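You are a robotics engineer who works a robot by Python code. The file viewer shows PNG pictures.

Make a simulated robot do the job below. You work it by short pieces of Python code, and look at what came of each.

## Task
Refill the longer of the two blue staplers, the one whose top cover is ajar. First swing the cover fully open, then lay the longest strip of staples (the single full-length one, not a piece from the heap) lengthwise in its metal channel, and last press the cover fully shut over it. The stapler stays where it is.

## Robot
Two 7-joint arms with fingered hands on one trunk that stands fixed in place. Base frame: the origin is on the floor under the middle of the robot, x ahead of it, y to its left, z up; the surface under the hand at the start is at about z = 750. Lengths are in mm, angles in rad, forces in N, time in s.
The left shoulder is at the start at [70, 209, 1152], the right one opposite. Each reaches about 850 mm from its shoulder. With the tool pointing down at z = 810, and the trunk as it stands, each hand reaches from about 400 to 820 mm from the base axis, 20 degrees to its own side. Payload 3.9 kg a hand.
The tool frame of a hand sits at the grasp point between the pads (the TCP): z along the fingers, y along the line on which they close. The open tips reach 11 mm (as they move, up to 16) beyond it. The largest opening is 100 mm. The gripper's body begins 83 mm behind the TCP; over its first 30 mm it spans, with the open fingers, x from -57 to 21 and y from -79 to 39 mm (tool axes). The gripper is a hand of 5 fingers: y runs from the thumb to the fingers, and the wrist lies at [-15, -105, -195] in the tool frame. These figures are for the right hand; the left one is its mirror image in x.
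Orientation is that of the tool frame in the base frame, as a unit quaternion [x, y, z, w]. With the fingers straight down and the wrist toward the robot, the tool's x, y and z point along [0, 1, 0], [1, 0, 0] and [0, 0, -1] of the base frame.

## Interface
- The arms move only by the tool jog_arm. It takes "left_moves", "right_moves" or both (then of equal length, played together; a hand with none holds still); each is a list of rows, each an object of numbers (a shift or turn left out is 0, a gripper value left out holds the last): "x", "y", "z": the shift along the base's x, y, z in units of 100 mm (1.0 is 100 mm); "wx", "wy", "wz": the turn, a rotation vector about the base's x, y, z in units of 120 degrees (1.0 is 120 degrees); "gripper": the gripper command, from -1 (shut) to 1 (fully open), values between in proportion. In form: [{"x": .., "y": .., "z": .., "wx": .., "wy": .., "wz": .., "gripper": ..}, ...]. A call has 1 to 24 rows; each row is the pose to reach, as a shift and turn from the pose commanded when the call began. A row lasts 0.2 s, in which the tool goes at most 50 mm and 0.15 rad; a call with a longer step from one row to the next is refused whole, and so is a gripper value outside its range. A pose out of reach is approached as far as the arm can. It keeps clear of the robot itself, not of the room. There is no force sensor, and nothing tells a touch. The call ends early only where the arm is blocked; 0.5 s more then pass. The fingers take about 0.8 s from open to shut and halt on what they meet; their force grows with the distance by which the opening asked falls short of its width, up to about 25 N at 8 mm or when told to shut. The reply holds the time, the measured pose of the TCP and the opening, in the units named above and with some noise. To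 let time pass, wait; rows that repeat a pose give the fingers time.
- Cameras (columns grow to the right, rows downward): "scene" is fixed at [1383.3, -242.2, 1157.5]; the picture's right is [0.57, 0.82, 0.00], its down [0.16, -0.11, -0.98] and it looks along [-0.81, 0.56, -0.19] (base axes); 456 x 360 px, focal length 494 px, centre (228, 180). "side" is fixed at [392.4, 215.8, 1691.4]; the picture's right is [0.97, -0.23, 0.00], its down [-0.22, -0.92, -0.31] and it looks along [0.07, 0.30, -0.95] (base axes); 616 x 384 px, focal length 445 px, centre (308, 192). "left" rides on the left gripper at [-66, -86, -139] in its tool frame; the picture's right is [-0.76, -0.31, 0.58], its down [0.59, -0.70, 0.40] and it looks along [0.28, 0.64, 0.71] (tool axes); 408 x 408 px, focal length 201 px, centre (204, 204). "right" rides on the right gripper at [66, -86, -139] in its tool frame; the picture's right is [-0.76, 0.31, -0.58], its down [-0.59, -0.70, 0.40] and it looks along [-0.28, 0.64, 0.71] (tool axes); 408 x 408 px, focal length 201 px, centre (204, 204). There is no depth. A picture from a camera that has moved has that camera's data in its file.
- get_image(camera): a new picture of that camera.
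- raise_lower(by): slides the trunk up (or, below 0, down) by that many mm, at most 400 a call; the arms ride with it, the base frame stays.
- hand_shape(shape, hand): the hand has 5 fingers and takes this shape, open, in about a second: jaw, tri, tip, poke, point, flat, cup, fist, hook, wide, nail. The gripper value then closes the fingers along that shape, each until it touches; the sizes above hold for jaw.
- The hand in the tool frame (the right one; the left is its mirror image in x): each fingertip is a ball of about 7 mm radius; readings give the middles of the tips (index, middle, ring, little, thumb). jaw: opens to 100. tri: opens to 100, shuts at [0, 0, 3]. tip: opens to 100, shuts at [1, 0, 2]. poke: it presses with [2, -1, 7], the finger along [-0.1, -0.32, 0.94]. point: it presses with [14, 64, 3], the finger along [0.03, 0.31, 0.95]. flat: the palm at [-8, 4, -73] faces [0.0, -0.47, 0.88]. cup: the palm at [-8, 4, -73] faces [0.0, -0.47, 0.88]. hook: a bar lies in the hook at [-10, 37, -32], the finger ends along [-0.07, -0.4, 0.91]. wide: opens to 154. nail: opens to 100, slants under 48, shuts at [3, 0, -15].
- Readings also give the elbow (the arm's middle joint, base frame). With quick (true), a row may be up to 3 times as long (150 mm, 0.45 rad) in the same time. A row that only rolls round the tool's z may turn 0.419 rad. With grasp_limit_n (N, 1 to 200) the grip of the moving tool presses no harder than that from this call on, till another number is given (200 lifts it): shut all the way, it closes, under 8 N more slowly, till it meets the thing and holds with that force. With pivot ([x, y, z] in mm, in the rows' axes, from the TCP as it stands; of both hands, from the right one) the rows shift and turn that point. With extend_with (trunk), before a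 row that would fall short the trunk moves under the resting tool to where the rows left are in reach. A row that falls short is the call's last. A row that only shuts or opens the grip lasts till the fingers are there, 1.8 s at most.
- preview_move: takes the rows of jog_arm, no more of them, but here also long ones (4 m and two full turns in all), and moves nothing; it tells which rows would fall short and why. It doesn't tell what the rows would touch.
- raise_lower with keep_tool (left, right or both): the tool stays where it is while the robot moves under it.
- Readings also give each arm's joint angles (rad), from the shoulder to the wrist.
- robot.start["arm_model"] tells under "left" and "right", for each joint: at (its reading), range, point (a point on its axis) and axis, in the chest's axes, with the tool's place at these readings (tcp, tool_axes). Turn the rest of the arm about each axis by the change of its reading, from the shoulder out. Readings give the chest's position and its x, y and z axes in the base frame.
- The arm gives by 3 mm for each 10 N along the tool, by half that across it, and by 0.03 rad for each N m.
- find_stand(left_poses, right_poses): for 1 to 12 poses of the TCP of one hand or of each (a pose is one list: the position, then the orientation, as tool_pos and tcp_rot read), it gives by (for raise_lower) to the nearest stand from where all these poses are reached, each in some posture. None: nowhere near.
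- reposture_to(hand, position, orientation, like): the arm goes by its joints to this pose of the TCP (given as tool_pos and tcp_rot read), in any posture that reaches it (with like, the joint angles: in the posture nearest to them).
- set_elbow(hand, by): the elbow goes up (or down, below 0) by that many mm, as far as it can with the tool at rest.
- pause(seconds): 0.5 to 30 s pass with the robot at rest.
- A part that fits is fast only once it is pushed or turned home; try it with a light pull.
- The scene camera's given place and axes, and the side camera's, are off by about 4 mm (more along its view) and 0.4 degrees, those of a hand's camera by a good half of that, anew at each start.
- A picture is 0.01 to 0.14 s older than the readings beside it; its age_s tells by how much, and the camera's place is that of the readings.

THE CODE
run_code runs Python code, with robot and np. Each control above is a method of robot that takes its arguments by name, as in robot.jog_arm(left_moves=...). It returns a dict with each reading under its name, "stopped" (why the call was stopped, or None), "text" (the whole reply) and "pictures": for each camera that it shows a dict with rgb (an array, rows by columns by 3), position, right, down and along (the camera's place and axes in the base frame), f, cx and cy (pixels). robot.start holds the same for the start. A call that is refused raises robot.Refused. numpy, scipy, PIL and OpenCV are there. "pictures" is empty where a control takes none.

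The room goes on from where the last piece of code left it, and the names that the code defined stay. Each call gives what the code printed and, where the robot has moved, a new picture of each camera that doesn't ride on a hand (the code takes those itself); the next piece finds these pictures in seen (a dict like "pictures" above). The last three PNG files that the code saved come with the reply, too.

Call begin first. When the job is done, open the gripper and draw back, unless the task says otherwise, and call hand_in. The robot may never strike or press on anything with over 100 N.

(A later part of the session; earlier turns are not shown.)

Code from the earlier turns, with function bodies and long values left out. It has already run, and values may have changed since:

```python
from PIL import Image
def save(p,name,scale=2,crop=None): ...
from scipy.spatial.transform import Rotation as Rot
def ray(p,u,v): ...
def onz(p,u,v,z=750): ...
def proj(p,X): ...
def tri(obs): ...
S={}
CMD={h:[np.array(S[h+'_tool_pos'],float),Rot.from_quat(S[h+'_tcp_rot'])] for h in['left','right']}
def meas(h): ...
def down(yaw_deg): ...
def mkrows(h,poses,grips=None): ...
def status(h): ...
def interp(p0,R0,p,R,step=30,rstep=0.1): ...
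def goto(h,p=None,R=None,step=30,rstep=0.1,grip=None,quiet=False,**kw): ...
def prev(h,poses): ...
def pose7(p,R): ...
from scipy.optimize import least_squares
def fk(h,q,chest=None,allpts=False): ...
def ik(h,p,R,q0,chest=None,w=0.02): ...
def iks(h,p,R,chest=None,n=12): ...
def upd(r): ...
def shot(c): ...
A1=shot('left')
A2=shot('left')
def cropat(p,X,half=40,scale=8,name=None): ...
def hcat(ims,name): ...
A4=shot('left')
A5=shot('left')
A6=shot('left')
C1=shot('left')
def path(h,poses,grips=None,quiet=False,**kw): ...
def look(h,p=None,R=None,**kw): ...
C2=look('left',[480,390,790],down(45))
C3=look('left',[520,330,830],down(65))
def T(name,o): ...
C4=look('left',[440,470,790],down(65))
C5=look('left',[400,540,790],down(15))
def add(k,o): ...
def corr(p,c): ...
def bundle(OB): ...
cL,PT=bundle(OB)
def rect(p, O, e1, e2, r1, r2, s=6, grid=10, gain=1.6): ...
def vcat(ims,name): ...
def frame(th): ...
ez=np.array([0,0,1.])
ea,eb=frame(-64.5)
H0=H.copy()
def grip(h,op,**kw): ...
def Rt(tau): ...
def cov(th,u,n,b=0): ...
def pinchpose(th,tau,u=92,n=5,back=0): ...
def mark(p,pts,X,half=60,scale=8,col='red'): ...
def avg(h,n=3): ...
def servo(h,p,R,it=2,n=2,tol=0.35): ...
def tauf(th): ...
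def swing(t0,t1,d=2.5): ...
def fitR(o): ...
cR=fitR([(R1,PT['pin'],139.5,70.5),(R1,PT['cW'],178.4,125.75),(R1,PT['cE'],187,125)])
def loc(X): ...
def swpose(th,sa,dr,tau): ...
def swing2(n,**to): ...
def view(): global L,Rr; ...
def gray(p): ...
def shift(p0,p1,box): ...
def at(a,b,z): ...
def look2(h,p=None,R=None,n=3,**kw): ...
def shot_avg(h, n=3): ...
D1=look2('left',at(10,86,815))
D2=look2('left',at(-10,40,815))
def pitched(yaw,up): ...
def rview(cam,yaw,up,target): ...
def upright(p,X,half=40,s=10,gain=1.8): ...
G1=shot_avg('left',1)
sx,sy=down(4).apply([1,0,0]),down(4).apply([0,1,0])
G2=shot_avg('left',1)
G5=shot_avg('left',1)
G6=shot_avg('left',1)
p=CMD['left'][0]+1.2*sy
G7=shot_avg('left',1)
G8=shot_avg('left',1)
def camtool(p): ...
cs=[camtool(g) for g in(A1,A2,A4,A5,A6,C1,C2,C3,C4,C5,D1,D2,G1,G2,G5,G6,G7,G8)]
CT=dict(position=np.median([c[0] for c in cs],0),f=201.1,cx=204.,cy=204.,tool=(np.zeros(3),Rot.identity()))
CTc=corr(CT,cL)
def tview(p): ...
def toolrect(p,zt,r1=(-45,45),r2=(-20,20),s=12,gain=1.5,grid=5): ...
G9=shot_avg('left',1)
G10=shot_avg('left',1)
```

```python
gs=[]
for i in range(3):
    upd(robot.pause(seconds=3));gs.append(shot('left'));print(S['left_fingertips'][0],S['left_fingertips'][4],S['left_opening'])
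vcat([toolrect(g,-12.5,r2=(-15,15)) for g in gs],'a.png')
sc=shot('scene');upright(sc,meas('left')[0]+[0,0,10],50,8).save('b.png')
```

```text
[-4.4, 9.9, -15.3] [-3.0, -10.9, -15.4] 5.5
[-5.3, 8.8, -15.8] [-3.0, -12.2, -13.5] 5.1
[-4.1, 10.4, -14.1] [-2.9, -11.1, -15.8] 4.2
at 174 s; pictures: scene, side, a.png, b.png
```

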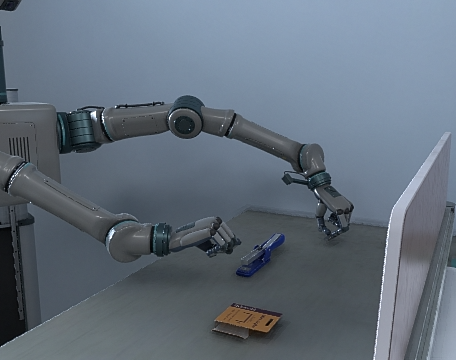

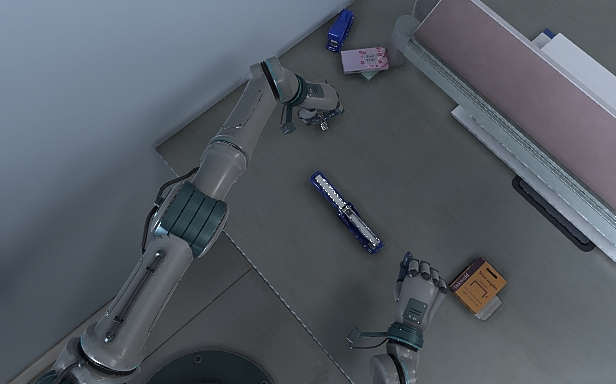

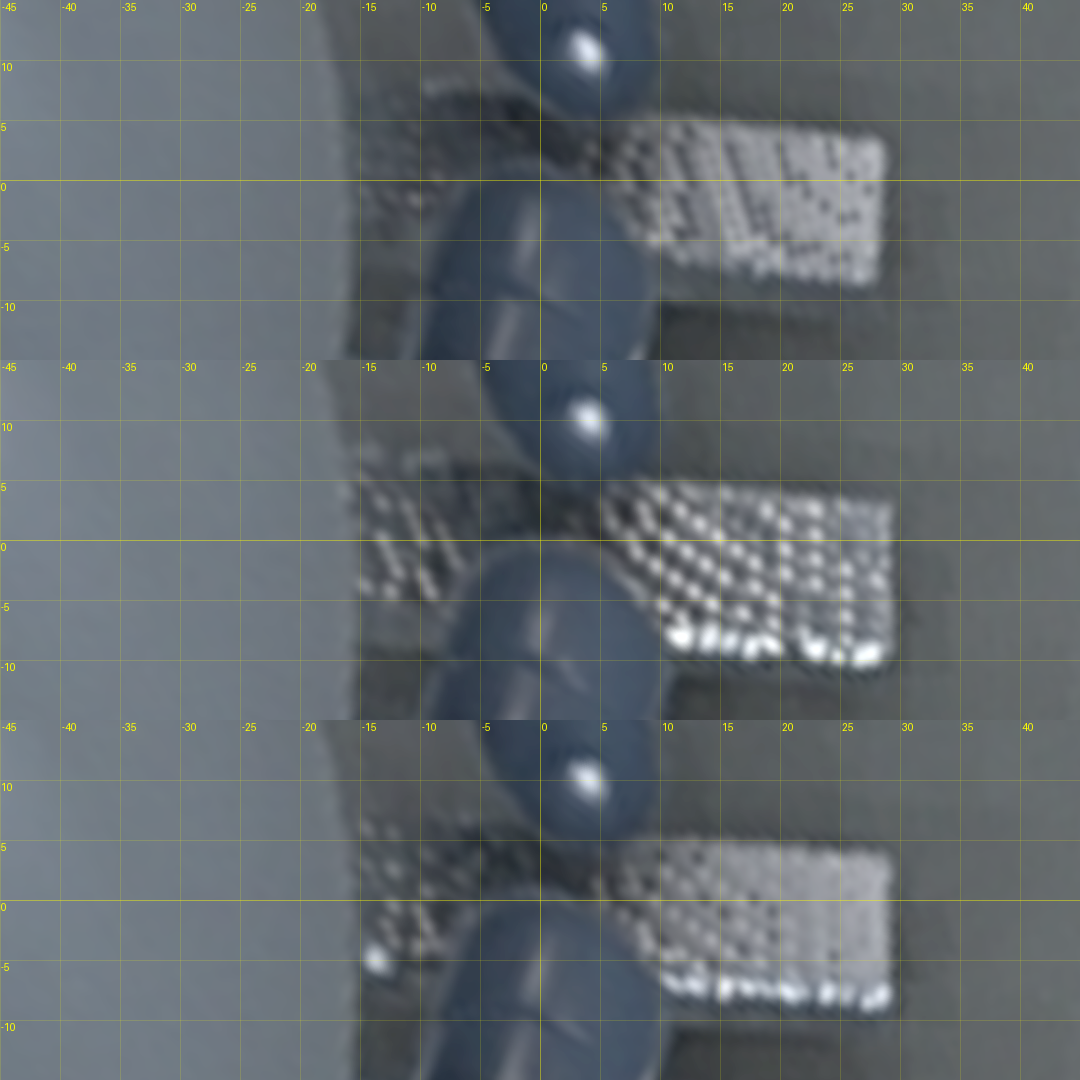

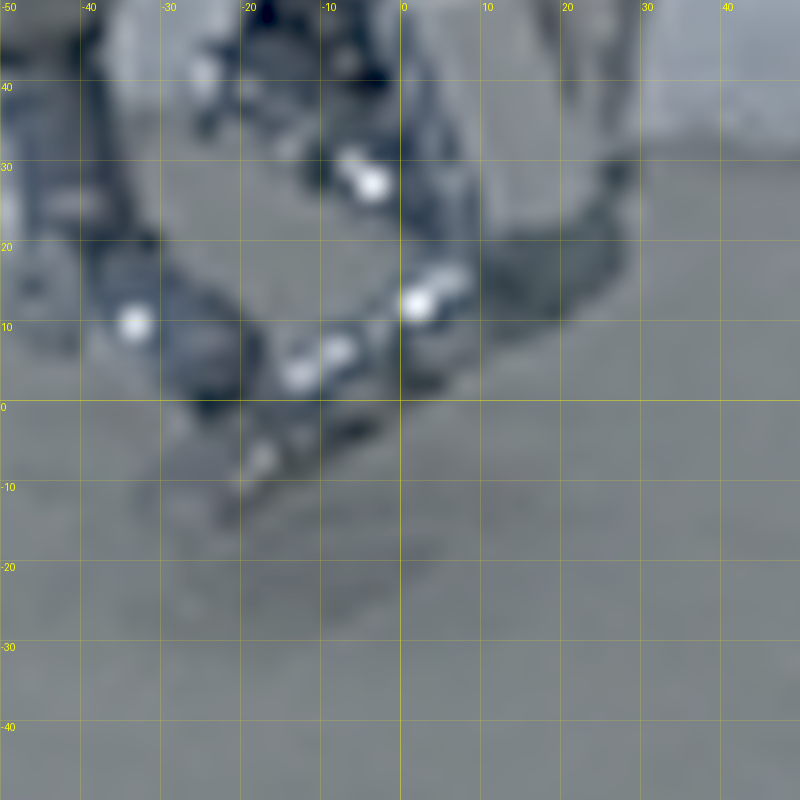

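```python
goto('left',[p[0],p[1],748],step=4)
def watch(n=6,dt=1.0,name='a.png'):
    gs=[]
    for i in range(n):
        upd(robot.pause(seconds=dt));gs.append(shot('left'));print(S['t'],S['left_fingertips'][0],S['left_fingertips'][4],S['left_opening'])
    ims=[toolrect(g,-11.5,r1=(-20,35),r2=(-15,15),s=9) for g in gs]
    rows=[]
    for i in range(0,n,3):
        o=Image.new('RGB',(ims[0].width*3,ims[0].height))
        for j,im in enumerate(ims[i:i+3]):o.paste(im,(j*im.width,0))
        rows.append(o)
    vcat(rows,name);return gs
watch(6,1.0,'a.png')
grip('left',0,grasp_limit_n=2.5)
_=watch(9,1.0,'b.png')
```

```text
left t 175.3 pos [539.6 682.2 749. ] err [ 2.72 -1.28  1.  ] roterr [ 0.   -0.    0.05] open 4.2 stop None
176.3 [-4.1, 10.4, -14.1] [-2.9, -11.1, -15.8] 4.2
177.3 [-4.1, 10.4, -14.1] [-2.9, -11.1, -15.8] 4.2
178.3 [-4.1, 10.4, -14.1] [-2.9, -11.1, -15.8] 4.2
179.3 [-4.1, 10.4, -14.1] [-2.9, -11.1, -15.8] 5.0
180.3 [-4.1, 10.4, -14.1] [-2.9, -11.1, -15.8] 5.0
181.3 [-4.1, 10.4, -14.1] [-2.9, -11.1, -15.8] 5.0
open 5.1 [[-4.1, 10.4, -14.1], [8.1, -15.3, -41.7], [23.6, -20.0, -49.9], [31.8, -17.4, -57.4], [-2.9, -11.1, -15.8]]
183.2 [-4.1, 10.4, -14.1] [-2.9, -11.1, -15.8] 5.1
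184.2 [-4.1, 10.4, -14.1] [-2.9, -11.1, -15.8] 5.1
185.2 [-4.1, 10.4, -14.1] [-2.9, -11.1, -15.8] 5.1
186.2 [-4.6, 10.1, -15.0] [-3.3, -11.1, -15.9] 5.2
187.2 [-4.6, 10.1, -15.0] [-3.3, -11.1, -15.9] 5.2
188.2 [-4.6, 10.1, -15.0] [-3.3, -11.1, -15.9] 5.2
189.2 [-4.6, 10.1, -15.0] [-3.3, -11.1, -15.9] 5.2
190.2 [-4.4, 9.2, -15.5] [-3.1, -12.1, -15.4] 4.2
191.2 [-4.4, 9.2, -15.5] [-3.1, -12.1, -15.4] 4.2
at 191 s; pictures: scene, side, a.png, b.png
```

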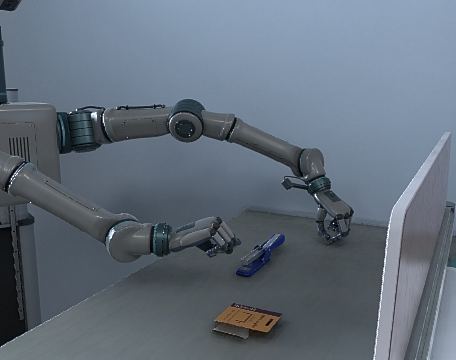

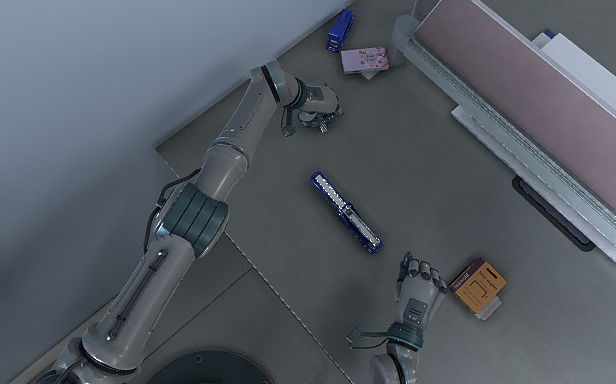

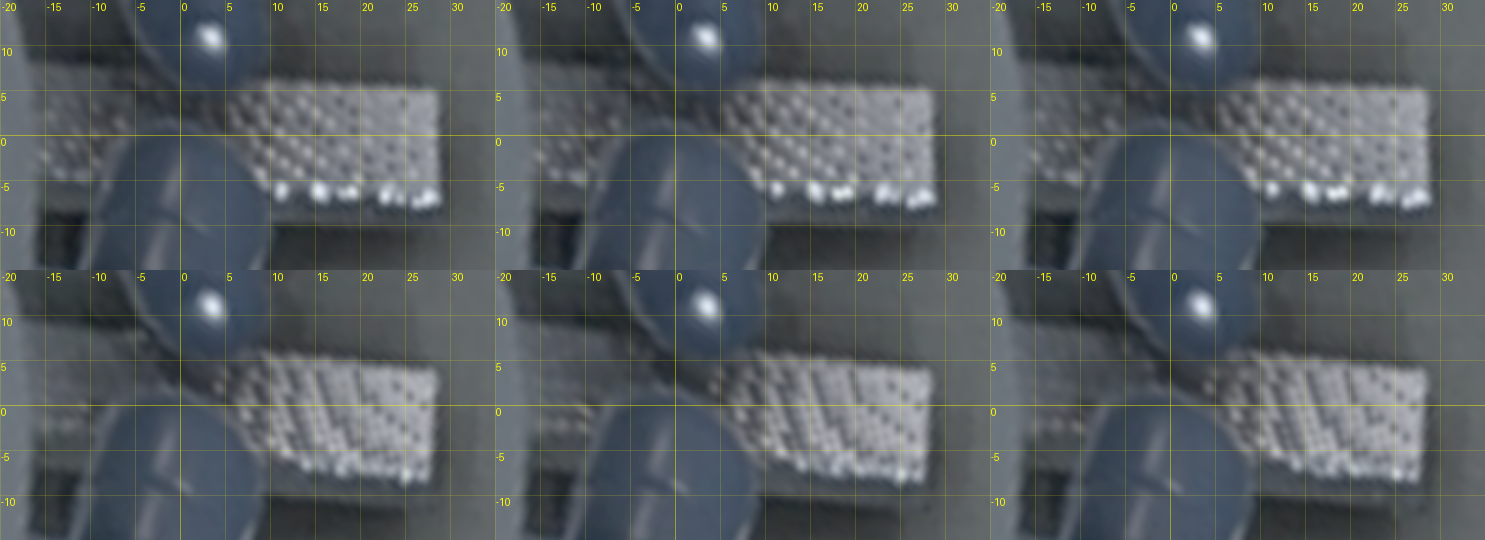

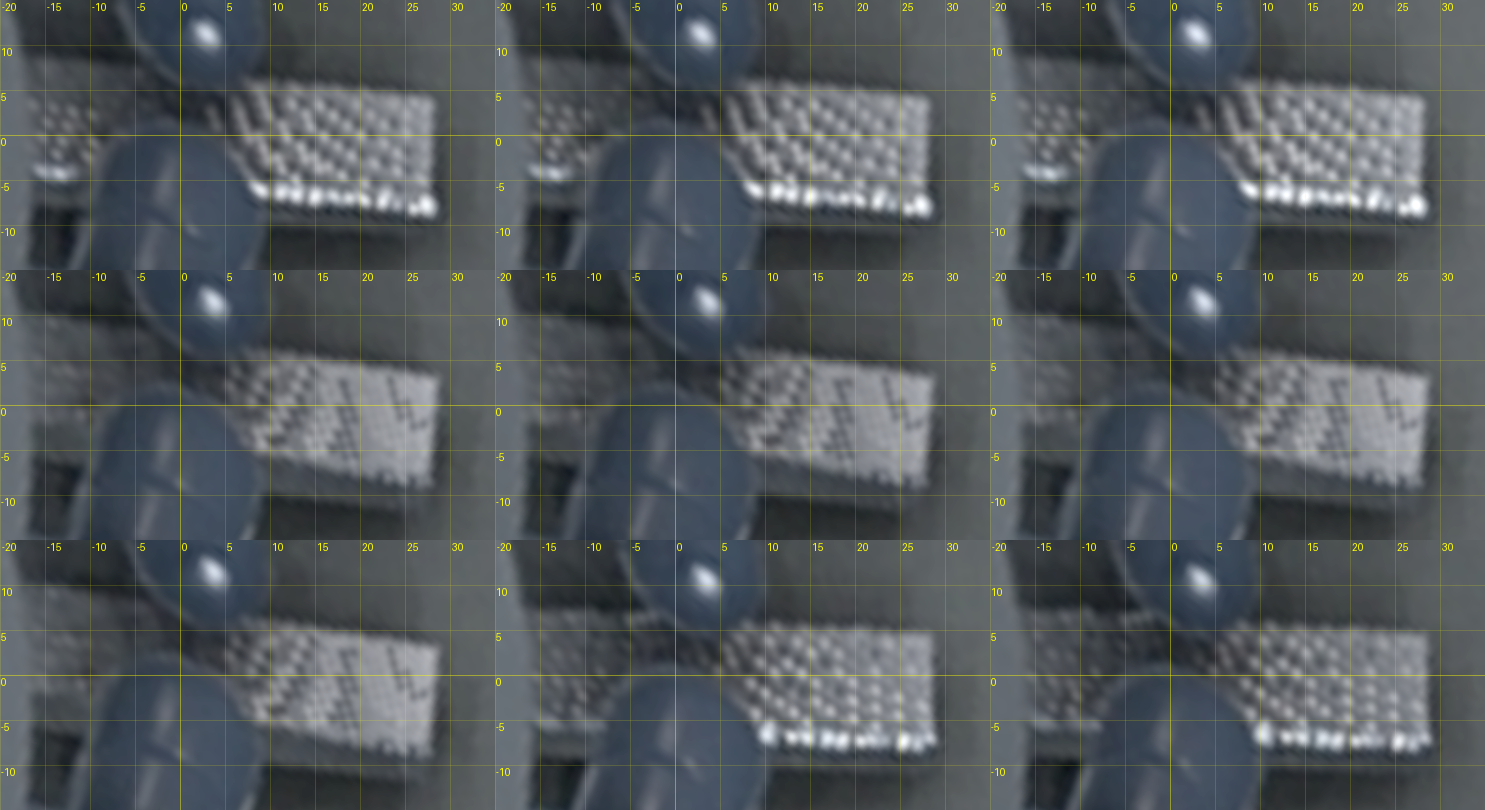

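```python
grip('left',3.2,grasp_limit_n=200)
_=watch(12,1.0,'b.png')
```

```text
open 3.4 [[-4.4, 9.2, -15.5], [8.5, -13.6, -40.9], [23.1, -18.4, -46.7], [33.3, -17.2, -55.0], [-2.8, -10.5, -14.5]]
193.1 [-4.7, 7.9, -15.2] [-3.2, -12.2, -15.4] 4.7
194.1 [-3.5, 9.3, -14.9] [-3.2, -12.2, -15.4] 3.2
195.2 [-3.5, 9.3, -14.9] [-2.3, -12.0, -13.7] 3.8
196.3 [-3.5, 9.3, -14.9] [-2.6, -11.4, -14.9] 3.8
197.3 [-3.5, 9.3, -14.9] [-4.2, -11.6, -14.7] 3.8
198.3 [-3.5, 9.3, -14.9] [-2.1, -12.5, -14.4] 3.6
199.4 [-3.5, 9.3, -14.9] [-3.2, -11.6, -14.7] 3.9
200.4 [-3.5, 9.3, -14.9] [-3.8, -12.3, -14.4] 3.9
201.4 [-4.4, 8.9, -16.2] [-3.9, -12.0, -14.3] 3.8
202.7 [-3.6, 9.4, -15.2] [-2.3, -12.2, -14.8] 3.4
203.7 [-3.6, 9.4, -15.2] [-2.3, -12.2, -14.8] 3.5
204.7 [-4.2, 9.4, -15.3] [-3.7, -11.9, -14.0] 3.4
at 205 s; pictures: scene, side, b.png
```

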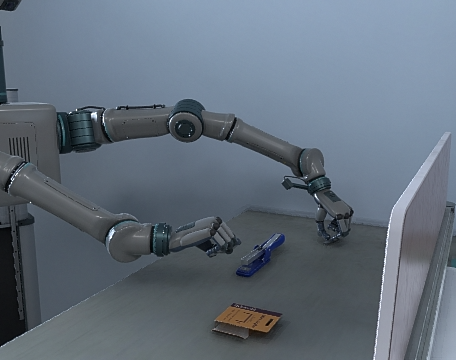

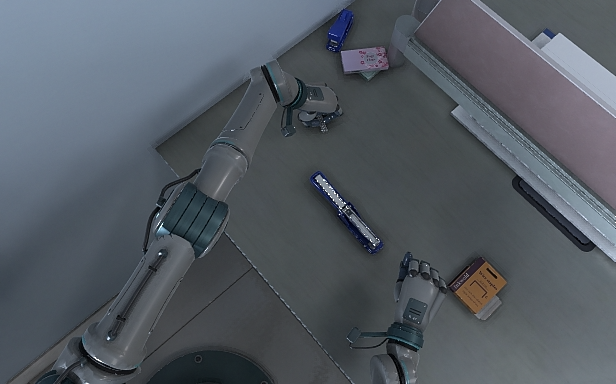

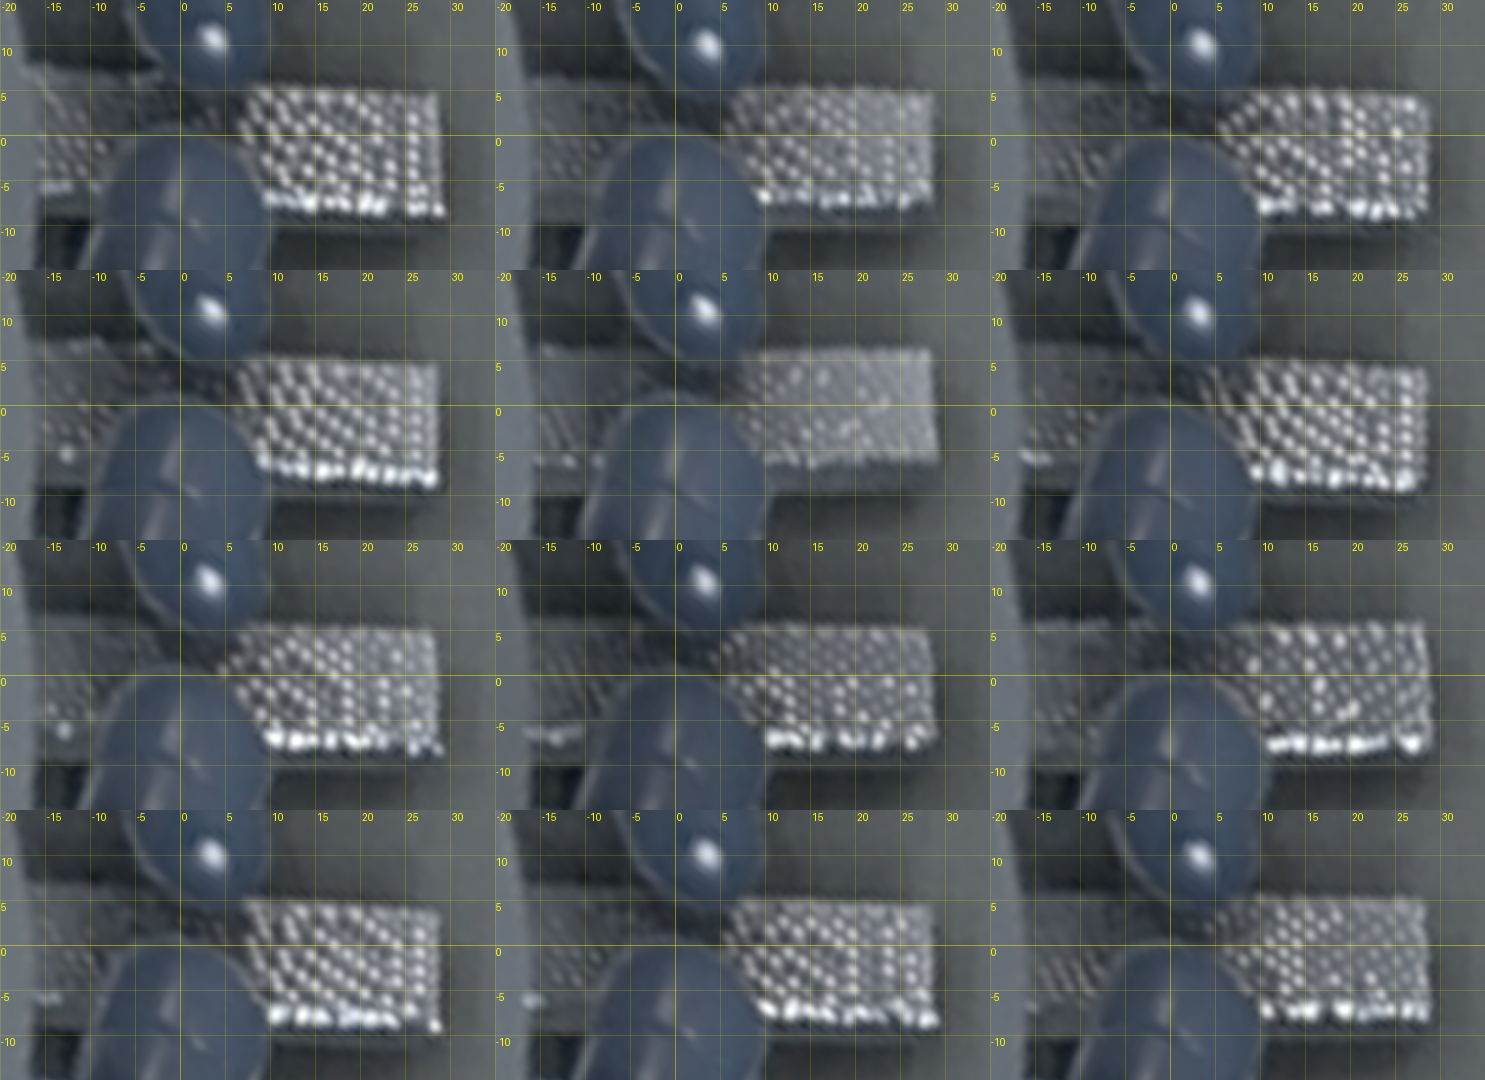

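```python
grip('left',0,grasp_limit_n=1)
_=watch(12,1.5,'b.png')
```

```text
open 3.5 [[-4.0, 8.7, -15.0], [8.6, -12.7, -34.1], [22.9, -17.4, -42.5], [33.0, -16.1, -49.5], [-1.7, -12.0, -14.5]]
206.9 [-4.0, 8.7, -15.0] [-1.7, -12.0, -14.5] 3.5
208.4 [-4.0, 8.7, -15.0] [-1.7, -12.0, -14.5] 3.5
209.9 [-4.0, 8.7, -15.0] [-1.7, -12.0, -14.5] 3.5
211.4 [-4.0, 8.7, -15.0] [-1.7, -12.0, -14.5] 3.5
212.9 [-4.0, 8.7, -15.0] [-1.7, -12.0, -14.5] 3.5
214.4 [-4.0, 8.7, -15.0] [-1.7, -12.0, -14.5] 3.5
215.9 [-4.0, 8.7, -15.0] [-1.7, -12.0, -14.5] 3.5
217.4 [-4.0, 8.7, -15.0] [-1.7, -12.0, -14.5] 3.5
218.9 [-4.0, 8.7, -15.0] [-1.7, -12.0, -14.5] 3.5
220.4 [-4.0, 8.7, -15.0] [-1.7, -12.0, -14.5] 3.5
221.9 [-4.0, 8.7, -15.0] [-1.7, -12.0, -14.5] 3.5
223.4 [-4.0, 8.7, -15.0] [-1.7, -12.0, -14.5] 3.5
at 223 s; pictures: scene, side, b.png
```

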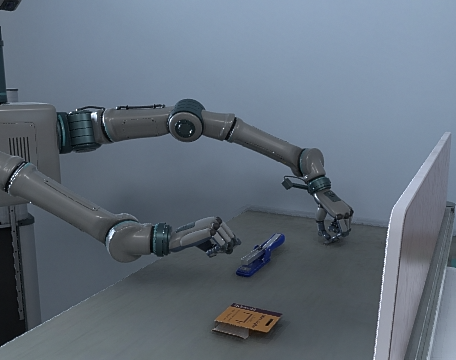

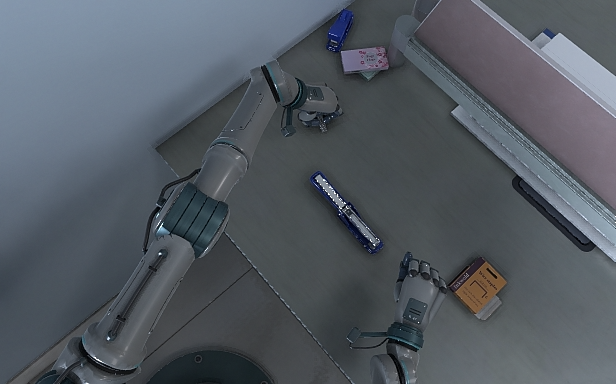

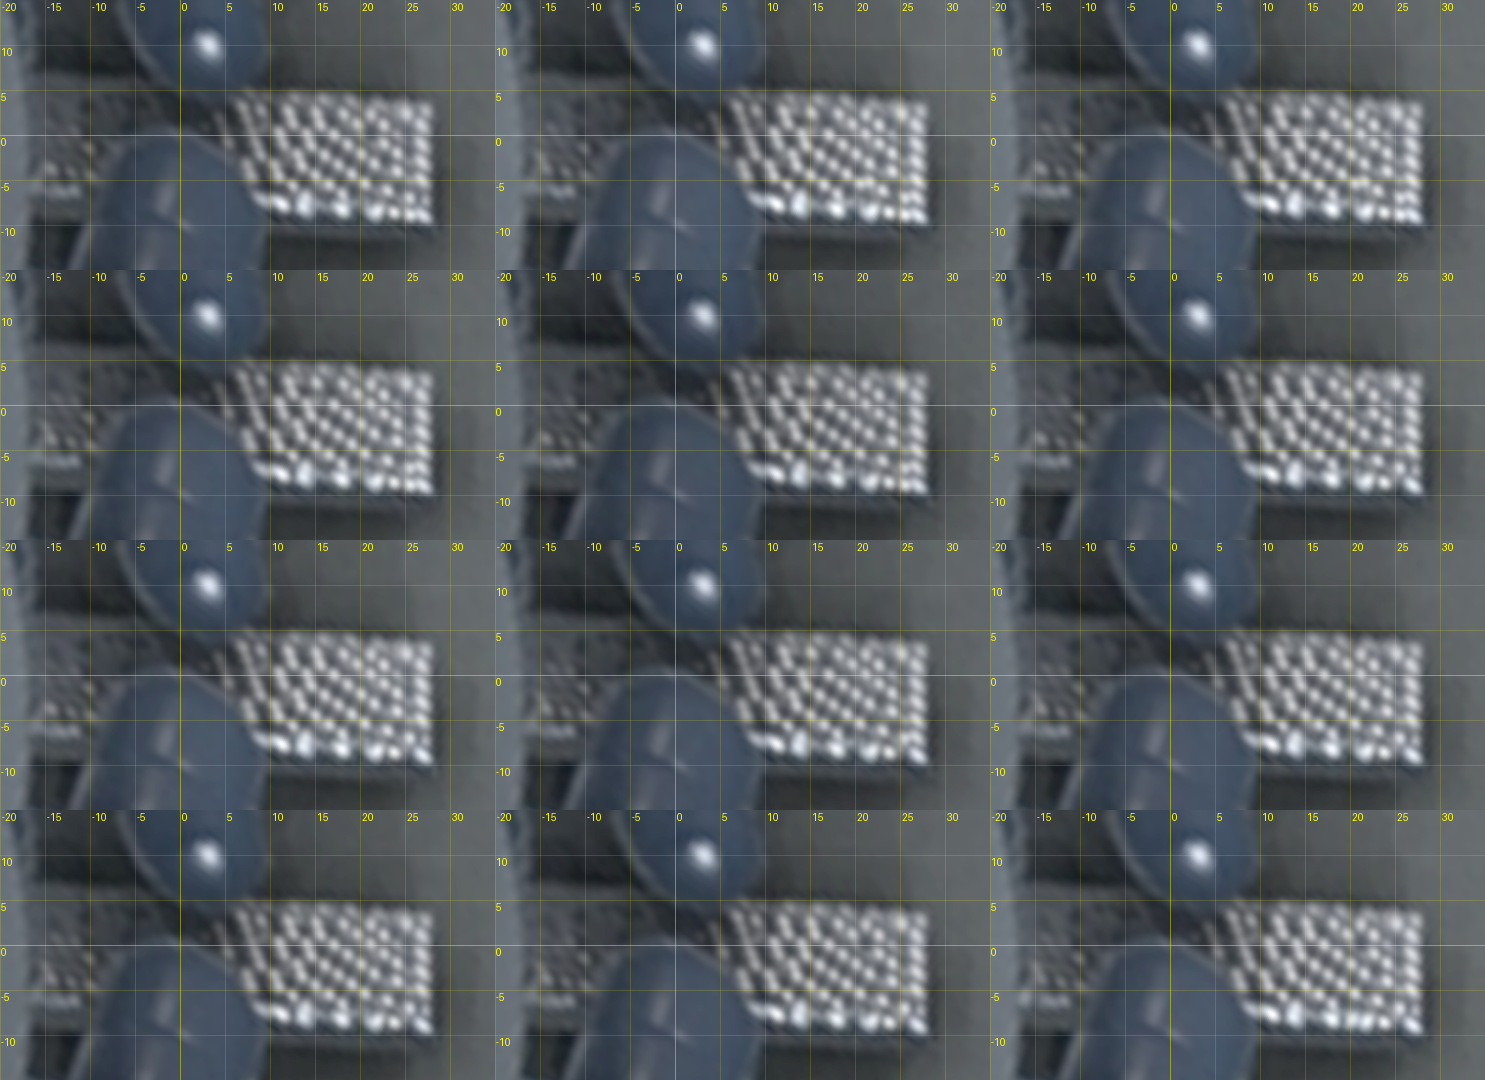

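```python
goto('left',[p[0],p[1],762],step=4)
g0=shot_avg('left',1)
ps=[]
def chain(h,wps,step=10,rstep=0.04):
    cur=CMD[h];ps=[]
    for w in wps: ps+=interp(cur[0],cur[1],np.array(w[0],float),w[1],step,rstep);cur=(np.array(w[0],float),w[1])
    return ps
route=chain('left',[([470,650,764],down(10)),([405,590,766],down(20)),([410,500,766],down(25.5)),(at(58,-75,770),down(25.5))],step=12)
print(len(route),at(58,-75,770))
prev('left',route[1::2])
toolrect(g0,-11.5).save('a.png')
```

```text
left t 224.6 pos [537.6 682.6 762.7] err [ 0.72 -0.88  0.7 ] roterr [ 0.08 -0.08  0.05] open 3.5 stop None
36 [490.62 372.51 770.  ]
every row is in reach
left fingertips at the last pose, as now bent (base frame): [[502.0, 372.0, 786.0], [478.0, 374.0, 807.0], [467.0, 385.0, 815.0], [464.0, 394.0, 822.0], [483.0, 365.0, 786.0]]
at 225 s; pictures: scene, side, a.png
```

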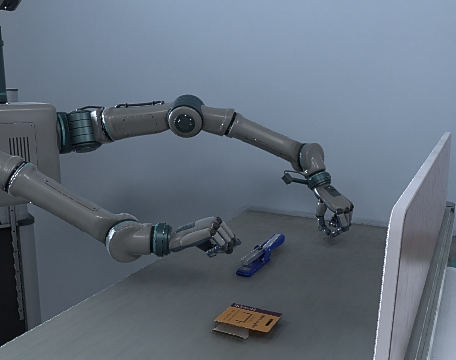

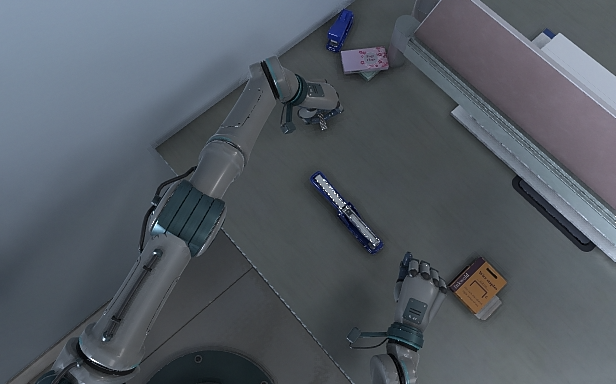

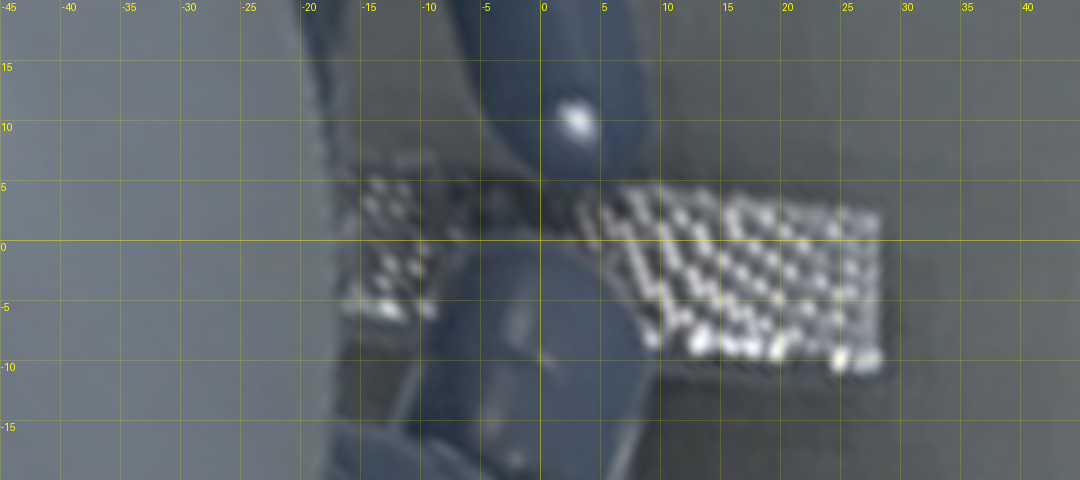

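```python
route=chain('left',[([470,650,764],down(10)),([405,590,766],down(20)),([410,500,766],down(25.5)),(at(58,-62,775),down(25.5))],step=12)
path('left',route[:14]);g1=shot('left');print(S['left_opening'])
assert S['left_opening']>1.5
path('left',route[14:]);g2=shot_avg('left',1);print(S['left_opening'],S['left_fingertips'])
Rr=shot('right')
vcat([toolrect(g,-11.5) for g in(g1,g2)],'a.png');upright(corr(Rr,cR),meas('left')[0]+[0,0,10],40,12).save('b.png')
```

```text
left t 228.4 pos [414.8 596.5 766.9] err [ 1.68 -1.    1.15] roterr [ 0.09 -0.07 -0.04] open 3.5 stop None
3.5
left t 233.1 pos [504.3 376.6 776.2] err [ 1.94 -1.5   1.2 ] roterr [ 0.12  0.19 -0.08] open 3.4 stop None
3.4 [[-4.0, 8.7, -15.0], [8.6, -12.4, -34.4], [22.5, -17.1, -43.2], [33.0, -16.1, -49.5], [-1.7, -12.0, -14.5]]
at 234 s; pictures: scene, side, a.png, b.png
```

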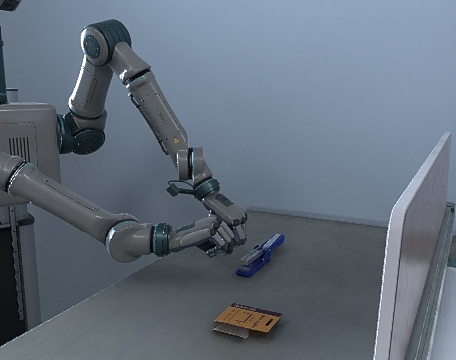

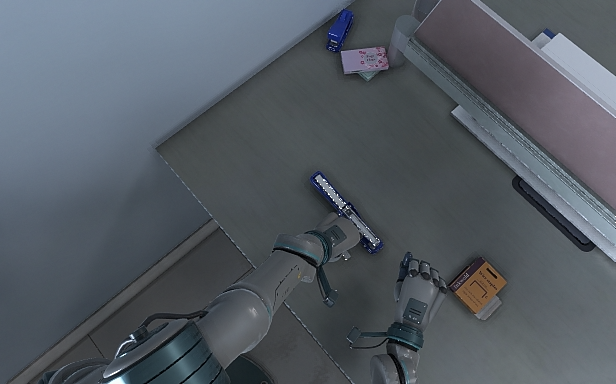

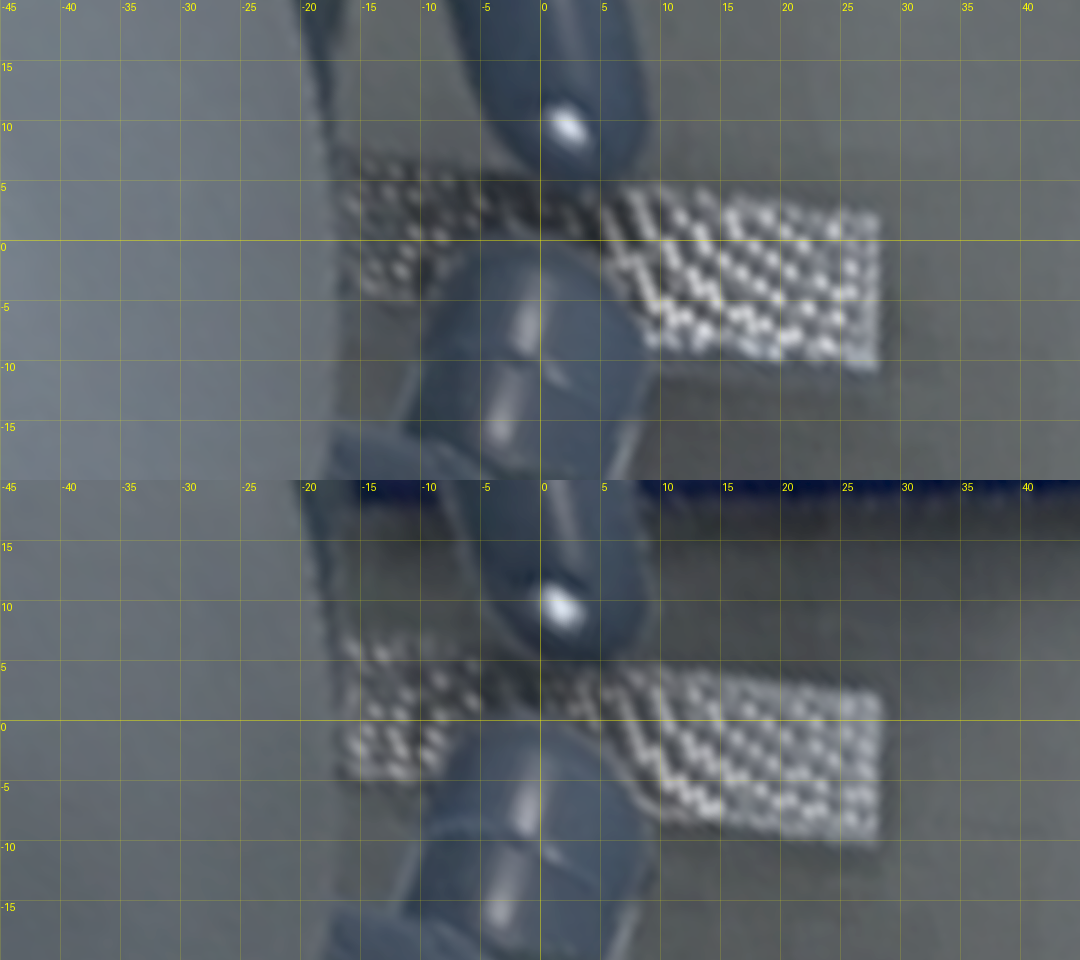

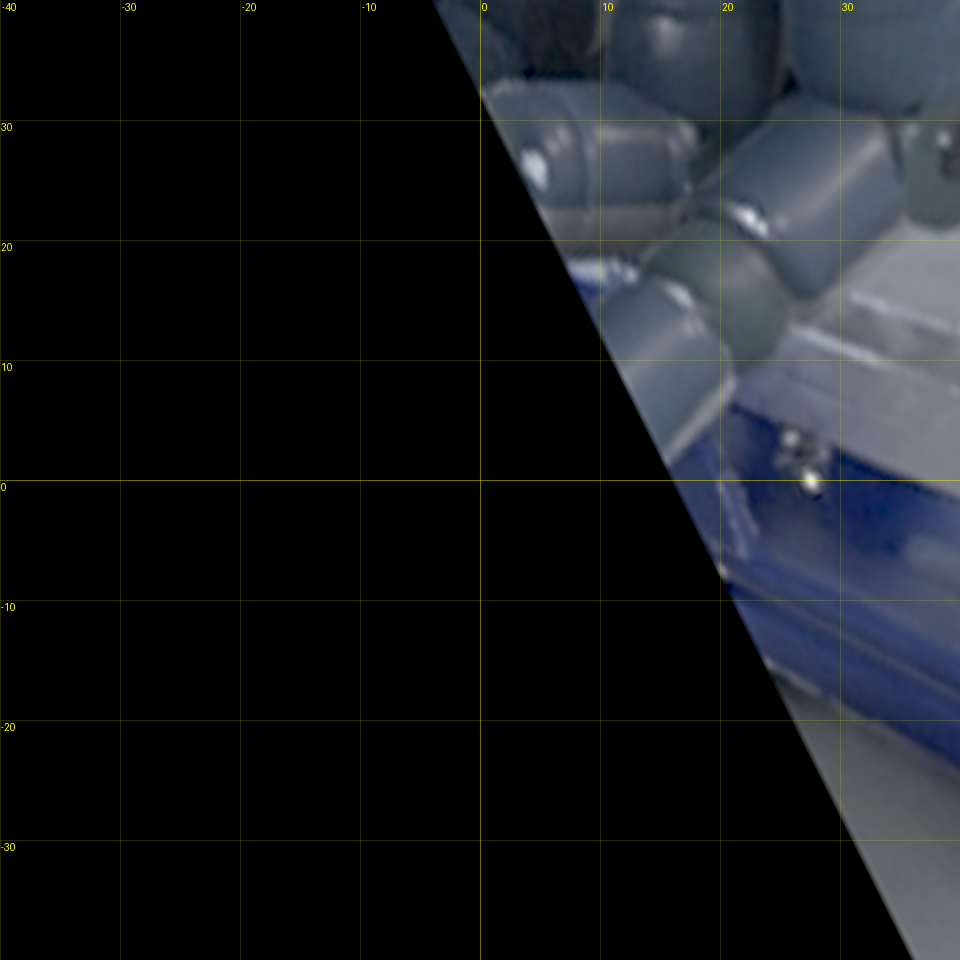

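```python
goto('left',at(58,-62,800),step=8,quiet=True);goto('left',at(57,0,797),step=10)
g3=shot_avg('left',1);Rr=shot('right');print(S['left_opening'])
toolrect(g3,-11.5,r1=(-30,60),r2=(-25,15),s=14).save('a.png');upright(corr(Rr,cR),at(65,0,798),36,16).save('b.png')
```

```text
left t 236.8 pos [559.7 404.7 798.7] err [ 1.81 -1.    1.7 ] roterr [ 0.12  0.19 -0.08] open 3.4 stop None
3.4
at 237 s; pictures: scene, side, a.png, b.png
```

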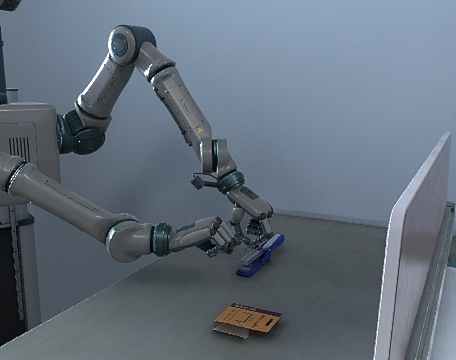

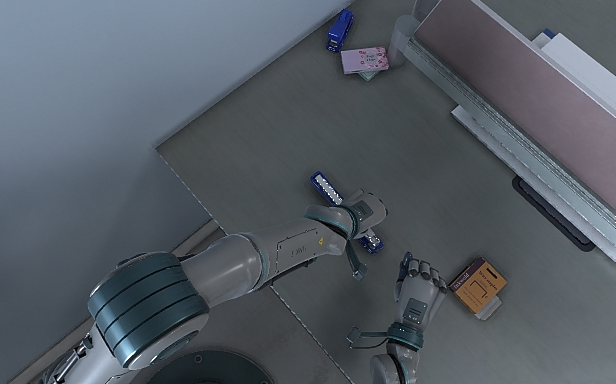

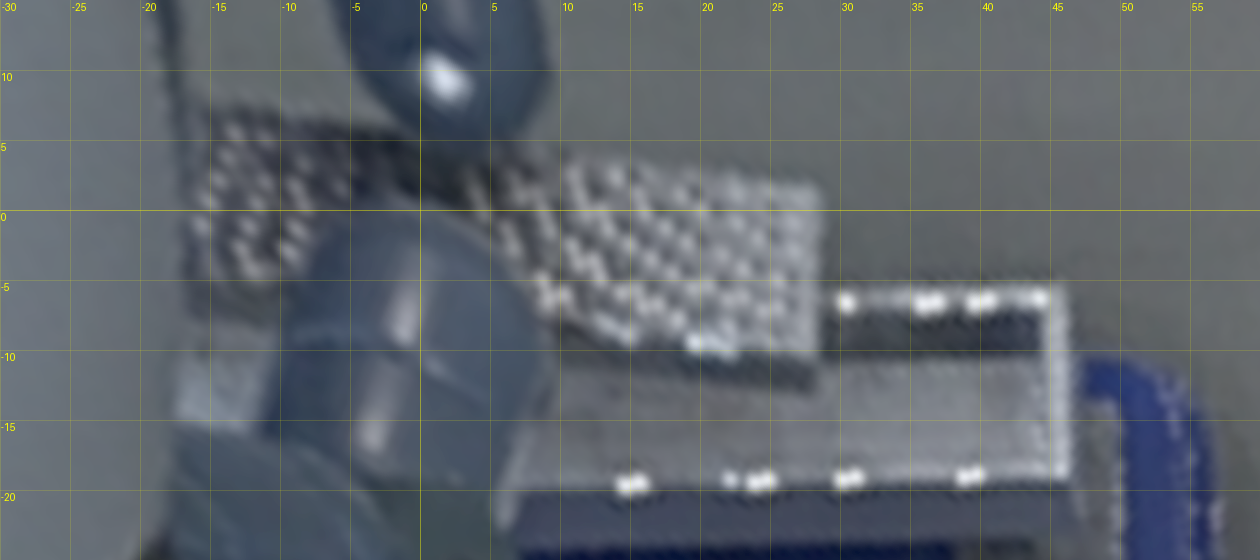

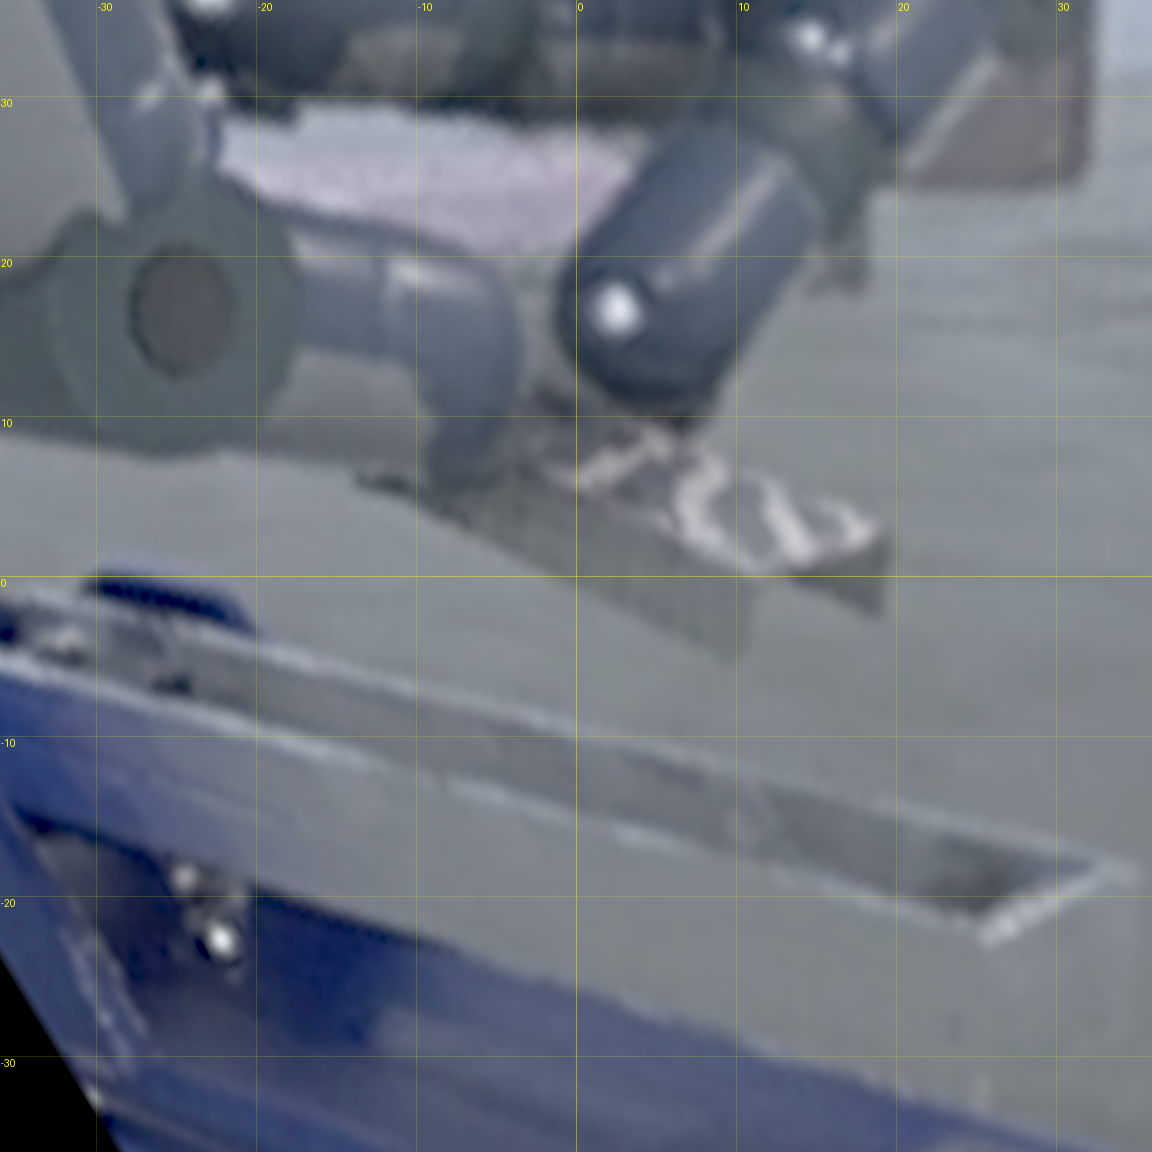

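```python
def upaxes(p,X):
    d=np.asarray(X)-p['position'];d/=np.linalg.norm(d);e1=np.cross(d,ez);e1/=np.linalg.norm(e1);return e1,np.cross(e1,d)
def Lpx(x,y,zt=-11.5): return proj(CTc,[-x,y,zt])
def Rpx(p,X,x,y): e1,e2=upaxes(p,X);return proj(p,np.asarray(X)+x*e1+y*e2)
SW_,SH_,SL_,CW_=12.6,6.0,50.5,16.6
BF=np.stack([ea,eb,ez],1)
def strip_pt(x,v):   # x: centre (a,b,z), yaw, pitch(front down +), roll(far side up +); v in strip axes
    R=Rot.from_euler('ZYX',x[3:6],degrees=True);return H0-750*ez+BF@(x[:3]+R.apply(v))
def chan_pt(c,v):    # c: front centre (a,b,z), yaw
    return H0-750*ez+BF@(c[:3]+Rot.from_euler('z',c[3],degrees=True).apply(v))
def linedist(p,A,B,uv):
    a,b=proj(p,A),proj(p,B);d=(b-a)/np.linalg.norm(b-a);e=uv-a;return np.array([d[0]*e[1]-d[1]*e[0]])
def fit(gl,gr,obsL,obsR,x0=None,prior=None):
    pl=corr(gl,cL);pr=corr(gr,cR)
    def res(cam,o,x,c):
        out=[]
        for kind,key,uv in o:
            fn=(lambda v:strip_pt(x,v)) if kind=='s' else (lambda v:chan_pt(c,v))
            if kind=='s': sc=np.array([SL_/2,SW_/2,SH_/2])
            else: sc=np.array([1,CW_/2,1])
            if len(key)==3: out.append(proj(cam,fn(np.array(key)*sc))-uv)
            else: out.append(linedist(cam,fn(np.array([-1,*key])*sc*([1,1,1] if kind=='s' else [80,1,1])),fn(np.array([1 if kind=='s' else 0,*key])*sc),uv))
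        return np.concatenate(out)/0.35
    def f(z):
        x,c,d=z[:6],z[6:10],z[10:13];q=dict(pr);q['position']=pr['position']+d
        o=[res(pl,obsL,x,c),res(q,obsR,x,c),d/1.5,[(c[2]-785.9)/1.0]]
        if prior: o.append(prior(x,c))
        return np.concatenate(o)
    z0=np.r_[60,0,806,0,5,0,101,1.5,785.9,1,0,0,0]
    s=least_squares(f,z0);z=s.x;sd=np.sqrt(np.diag(np.linalg.inv(s.jac.T@s.jac)))
    print('strip',z[:6],'sd',sd[:6]);print('chan',z[6:10],'sd',sd[6:10],'dR',z[10:]);print('res',s.fun.round(1))
    x,c=z[:6],z[6:10];Rc=Rot.from_euler('z',c[3],degrees=True).inv()
    for nm,v in [('front near',(1,-1,-1)),('front far',(1,1,-1)),('rear near',(-1,-1,-1)),('rear far',(-1,1,-1))]:
        print(nm,Rc.apply(BF.T@(strip_pt(x,np.array(v)*[SL_/2,SW_/2,SH_/2])-chan_pt(c,[0,0,0]))))
    return z
pr=corr(Rr,cR);X=at(65,0,798)
oL=[('s',(1,1,1),Lpx(28.6,1.7)),('s',(1,-1,1),Lpx(28.2,-10.8)),('s',(1,-1,-1),Lpx(28.4,-13.1)),('s',(1,1),Lpx(-15,7.5)),('s',(-1,-1),Lpx(-15.7,-7.7)),
    ('c',(0,1,0),Lpx(46.1,-5.3)),('c',(0,-1,0),Lpx(46.4,-19.4)),('c',(-1,0),Lpx(8,-20.2))]
oR=[('s',(1,1,1),Rpx(pr,X,19.5,2.7)),('s',(1,1,-1),Rpx(pr,X,19.2,-2.6)),('s',(1,-1,1),Rpx(pr,X,11.2,0)),('s',(1,-1,-1),Rpx(pr,X,10.4,-5.2)),('s',(-1,-1),Rpx(pr,X,-9.1,3.5)),
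    ('c',(0,1,0),Rpx(pr,X,35.2,-18.4)),('c',(0,-1,0),Rpx(pr,X,25.9,-23.2)),('c',(-1,0),Rpx(pr,X,-20,-9.9)),('c',(1,0),Rpx(pr,X,-15,-5.5))]
Z=fit(g3,Rr,oL,oR)
```

```text
strip [ 59.71   2.27 804.73  -1.85   9.74   2.42] sd [0.29 0.57 0.89 0.67 0.89 1.18]
chan [101.38   3.55 784.82   1.21] sd [0.22 0.49 0.82 0.37] dR [ 0.56 -1.22  0.94]
res [-0.8  0.4 -0.9 -0.3  1.4  0.5  1.1 -1.   0.4  0.2 -0.  -0.4  0.3  1.8
 -0.  -0.5  0.3  0.2 -1.  -1.1  1.3  0.2  1.3  0.3 -0.6 -1.6 -1.  -0.2
  0.4 -0.8  0.6 -1.1]
front near [-17.72  -7.85  12.42]
front far [-16.96   4.71  12.94]
rear near [-67.42  -5.2   20.96]
rear far [-66.66   7.37  21.49]
at 237 s; pictures: none, as the robot has not moved
```

```python
def adjust(da=0,db=0,dz=0,yaw=0,pitch=0,roll=0,piv=(-2,-1,-7.5),step=3,rstep=0.02,quiet=False):
    # pitch + : front goes down; roll + : far side goes up; about a point given in the tool frame
    p0,R0=CMD['left'];c=p0+R0.apply(piv)
    dR=Rot.from_rotvec(np.radians(yaw*ez+pitch*eb+roll*ea));R=dR*R0
    goto('left',c+da*ea+db*eb+dz*ez-R.apply(piv),R,step=step,rstep=rstep,quiet=quiet)
def both(Xz=790,name='a.png'):
    global gl,gr,pr,X
    gl=shot_avg('left',1);gr=shot('right');pr=corr(gr,cR);X=at(70,0,Xz)
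    toolrect(gl,-11.5,r1=(-25,55),r2=(-22,12),s=18,gain=1.4).save('a.png')
    e1,e2=upaxes(pr,X);rect(pr,X,e1,e2,(-40,40),(-22,22),18,grid=5,gain=1.4).save('b.png')
    print(S['left_opening'],loc(meas('left')[0]))
adjust(yaw=3.1,pitch=-4.7,roll=-2,db=0.3)
adjust(dz=-10.5)
both()
```

```text
left t 238.9 pos [559.7 403.6 799.7] err [ 1.62 -1.55  2.87] roterr [-0.02  0.05 -0.16] open 3.4 stop None
left t 239.9 pos [559.5 403.7 786.7] err [ 1.42 -1.45  0.37] roterr [ 0.03 -0.1  -0.09] open 3.4 stop None
3.4 [ 59.41   0.42 786.7 ]
at 240 s; pictures: scene, side, a.png, b.png
```

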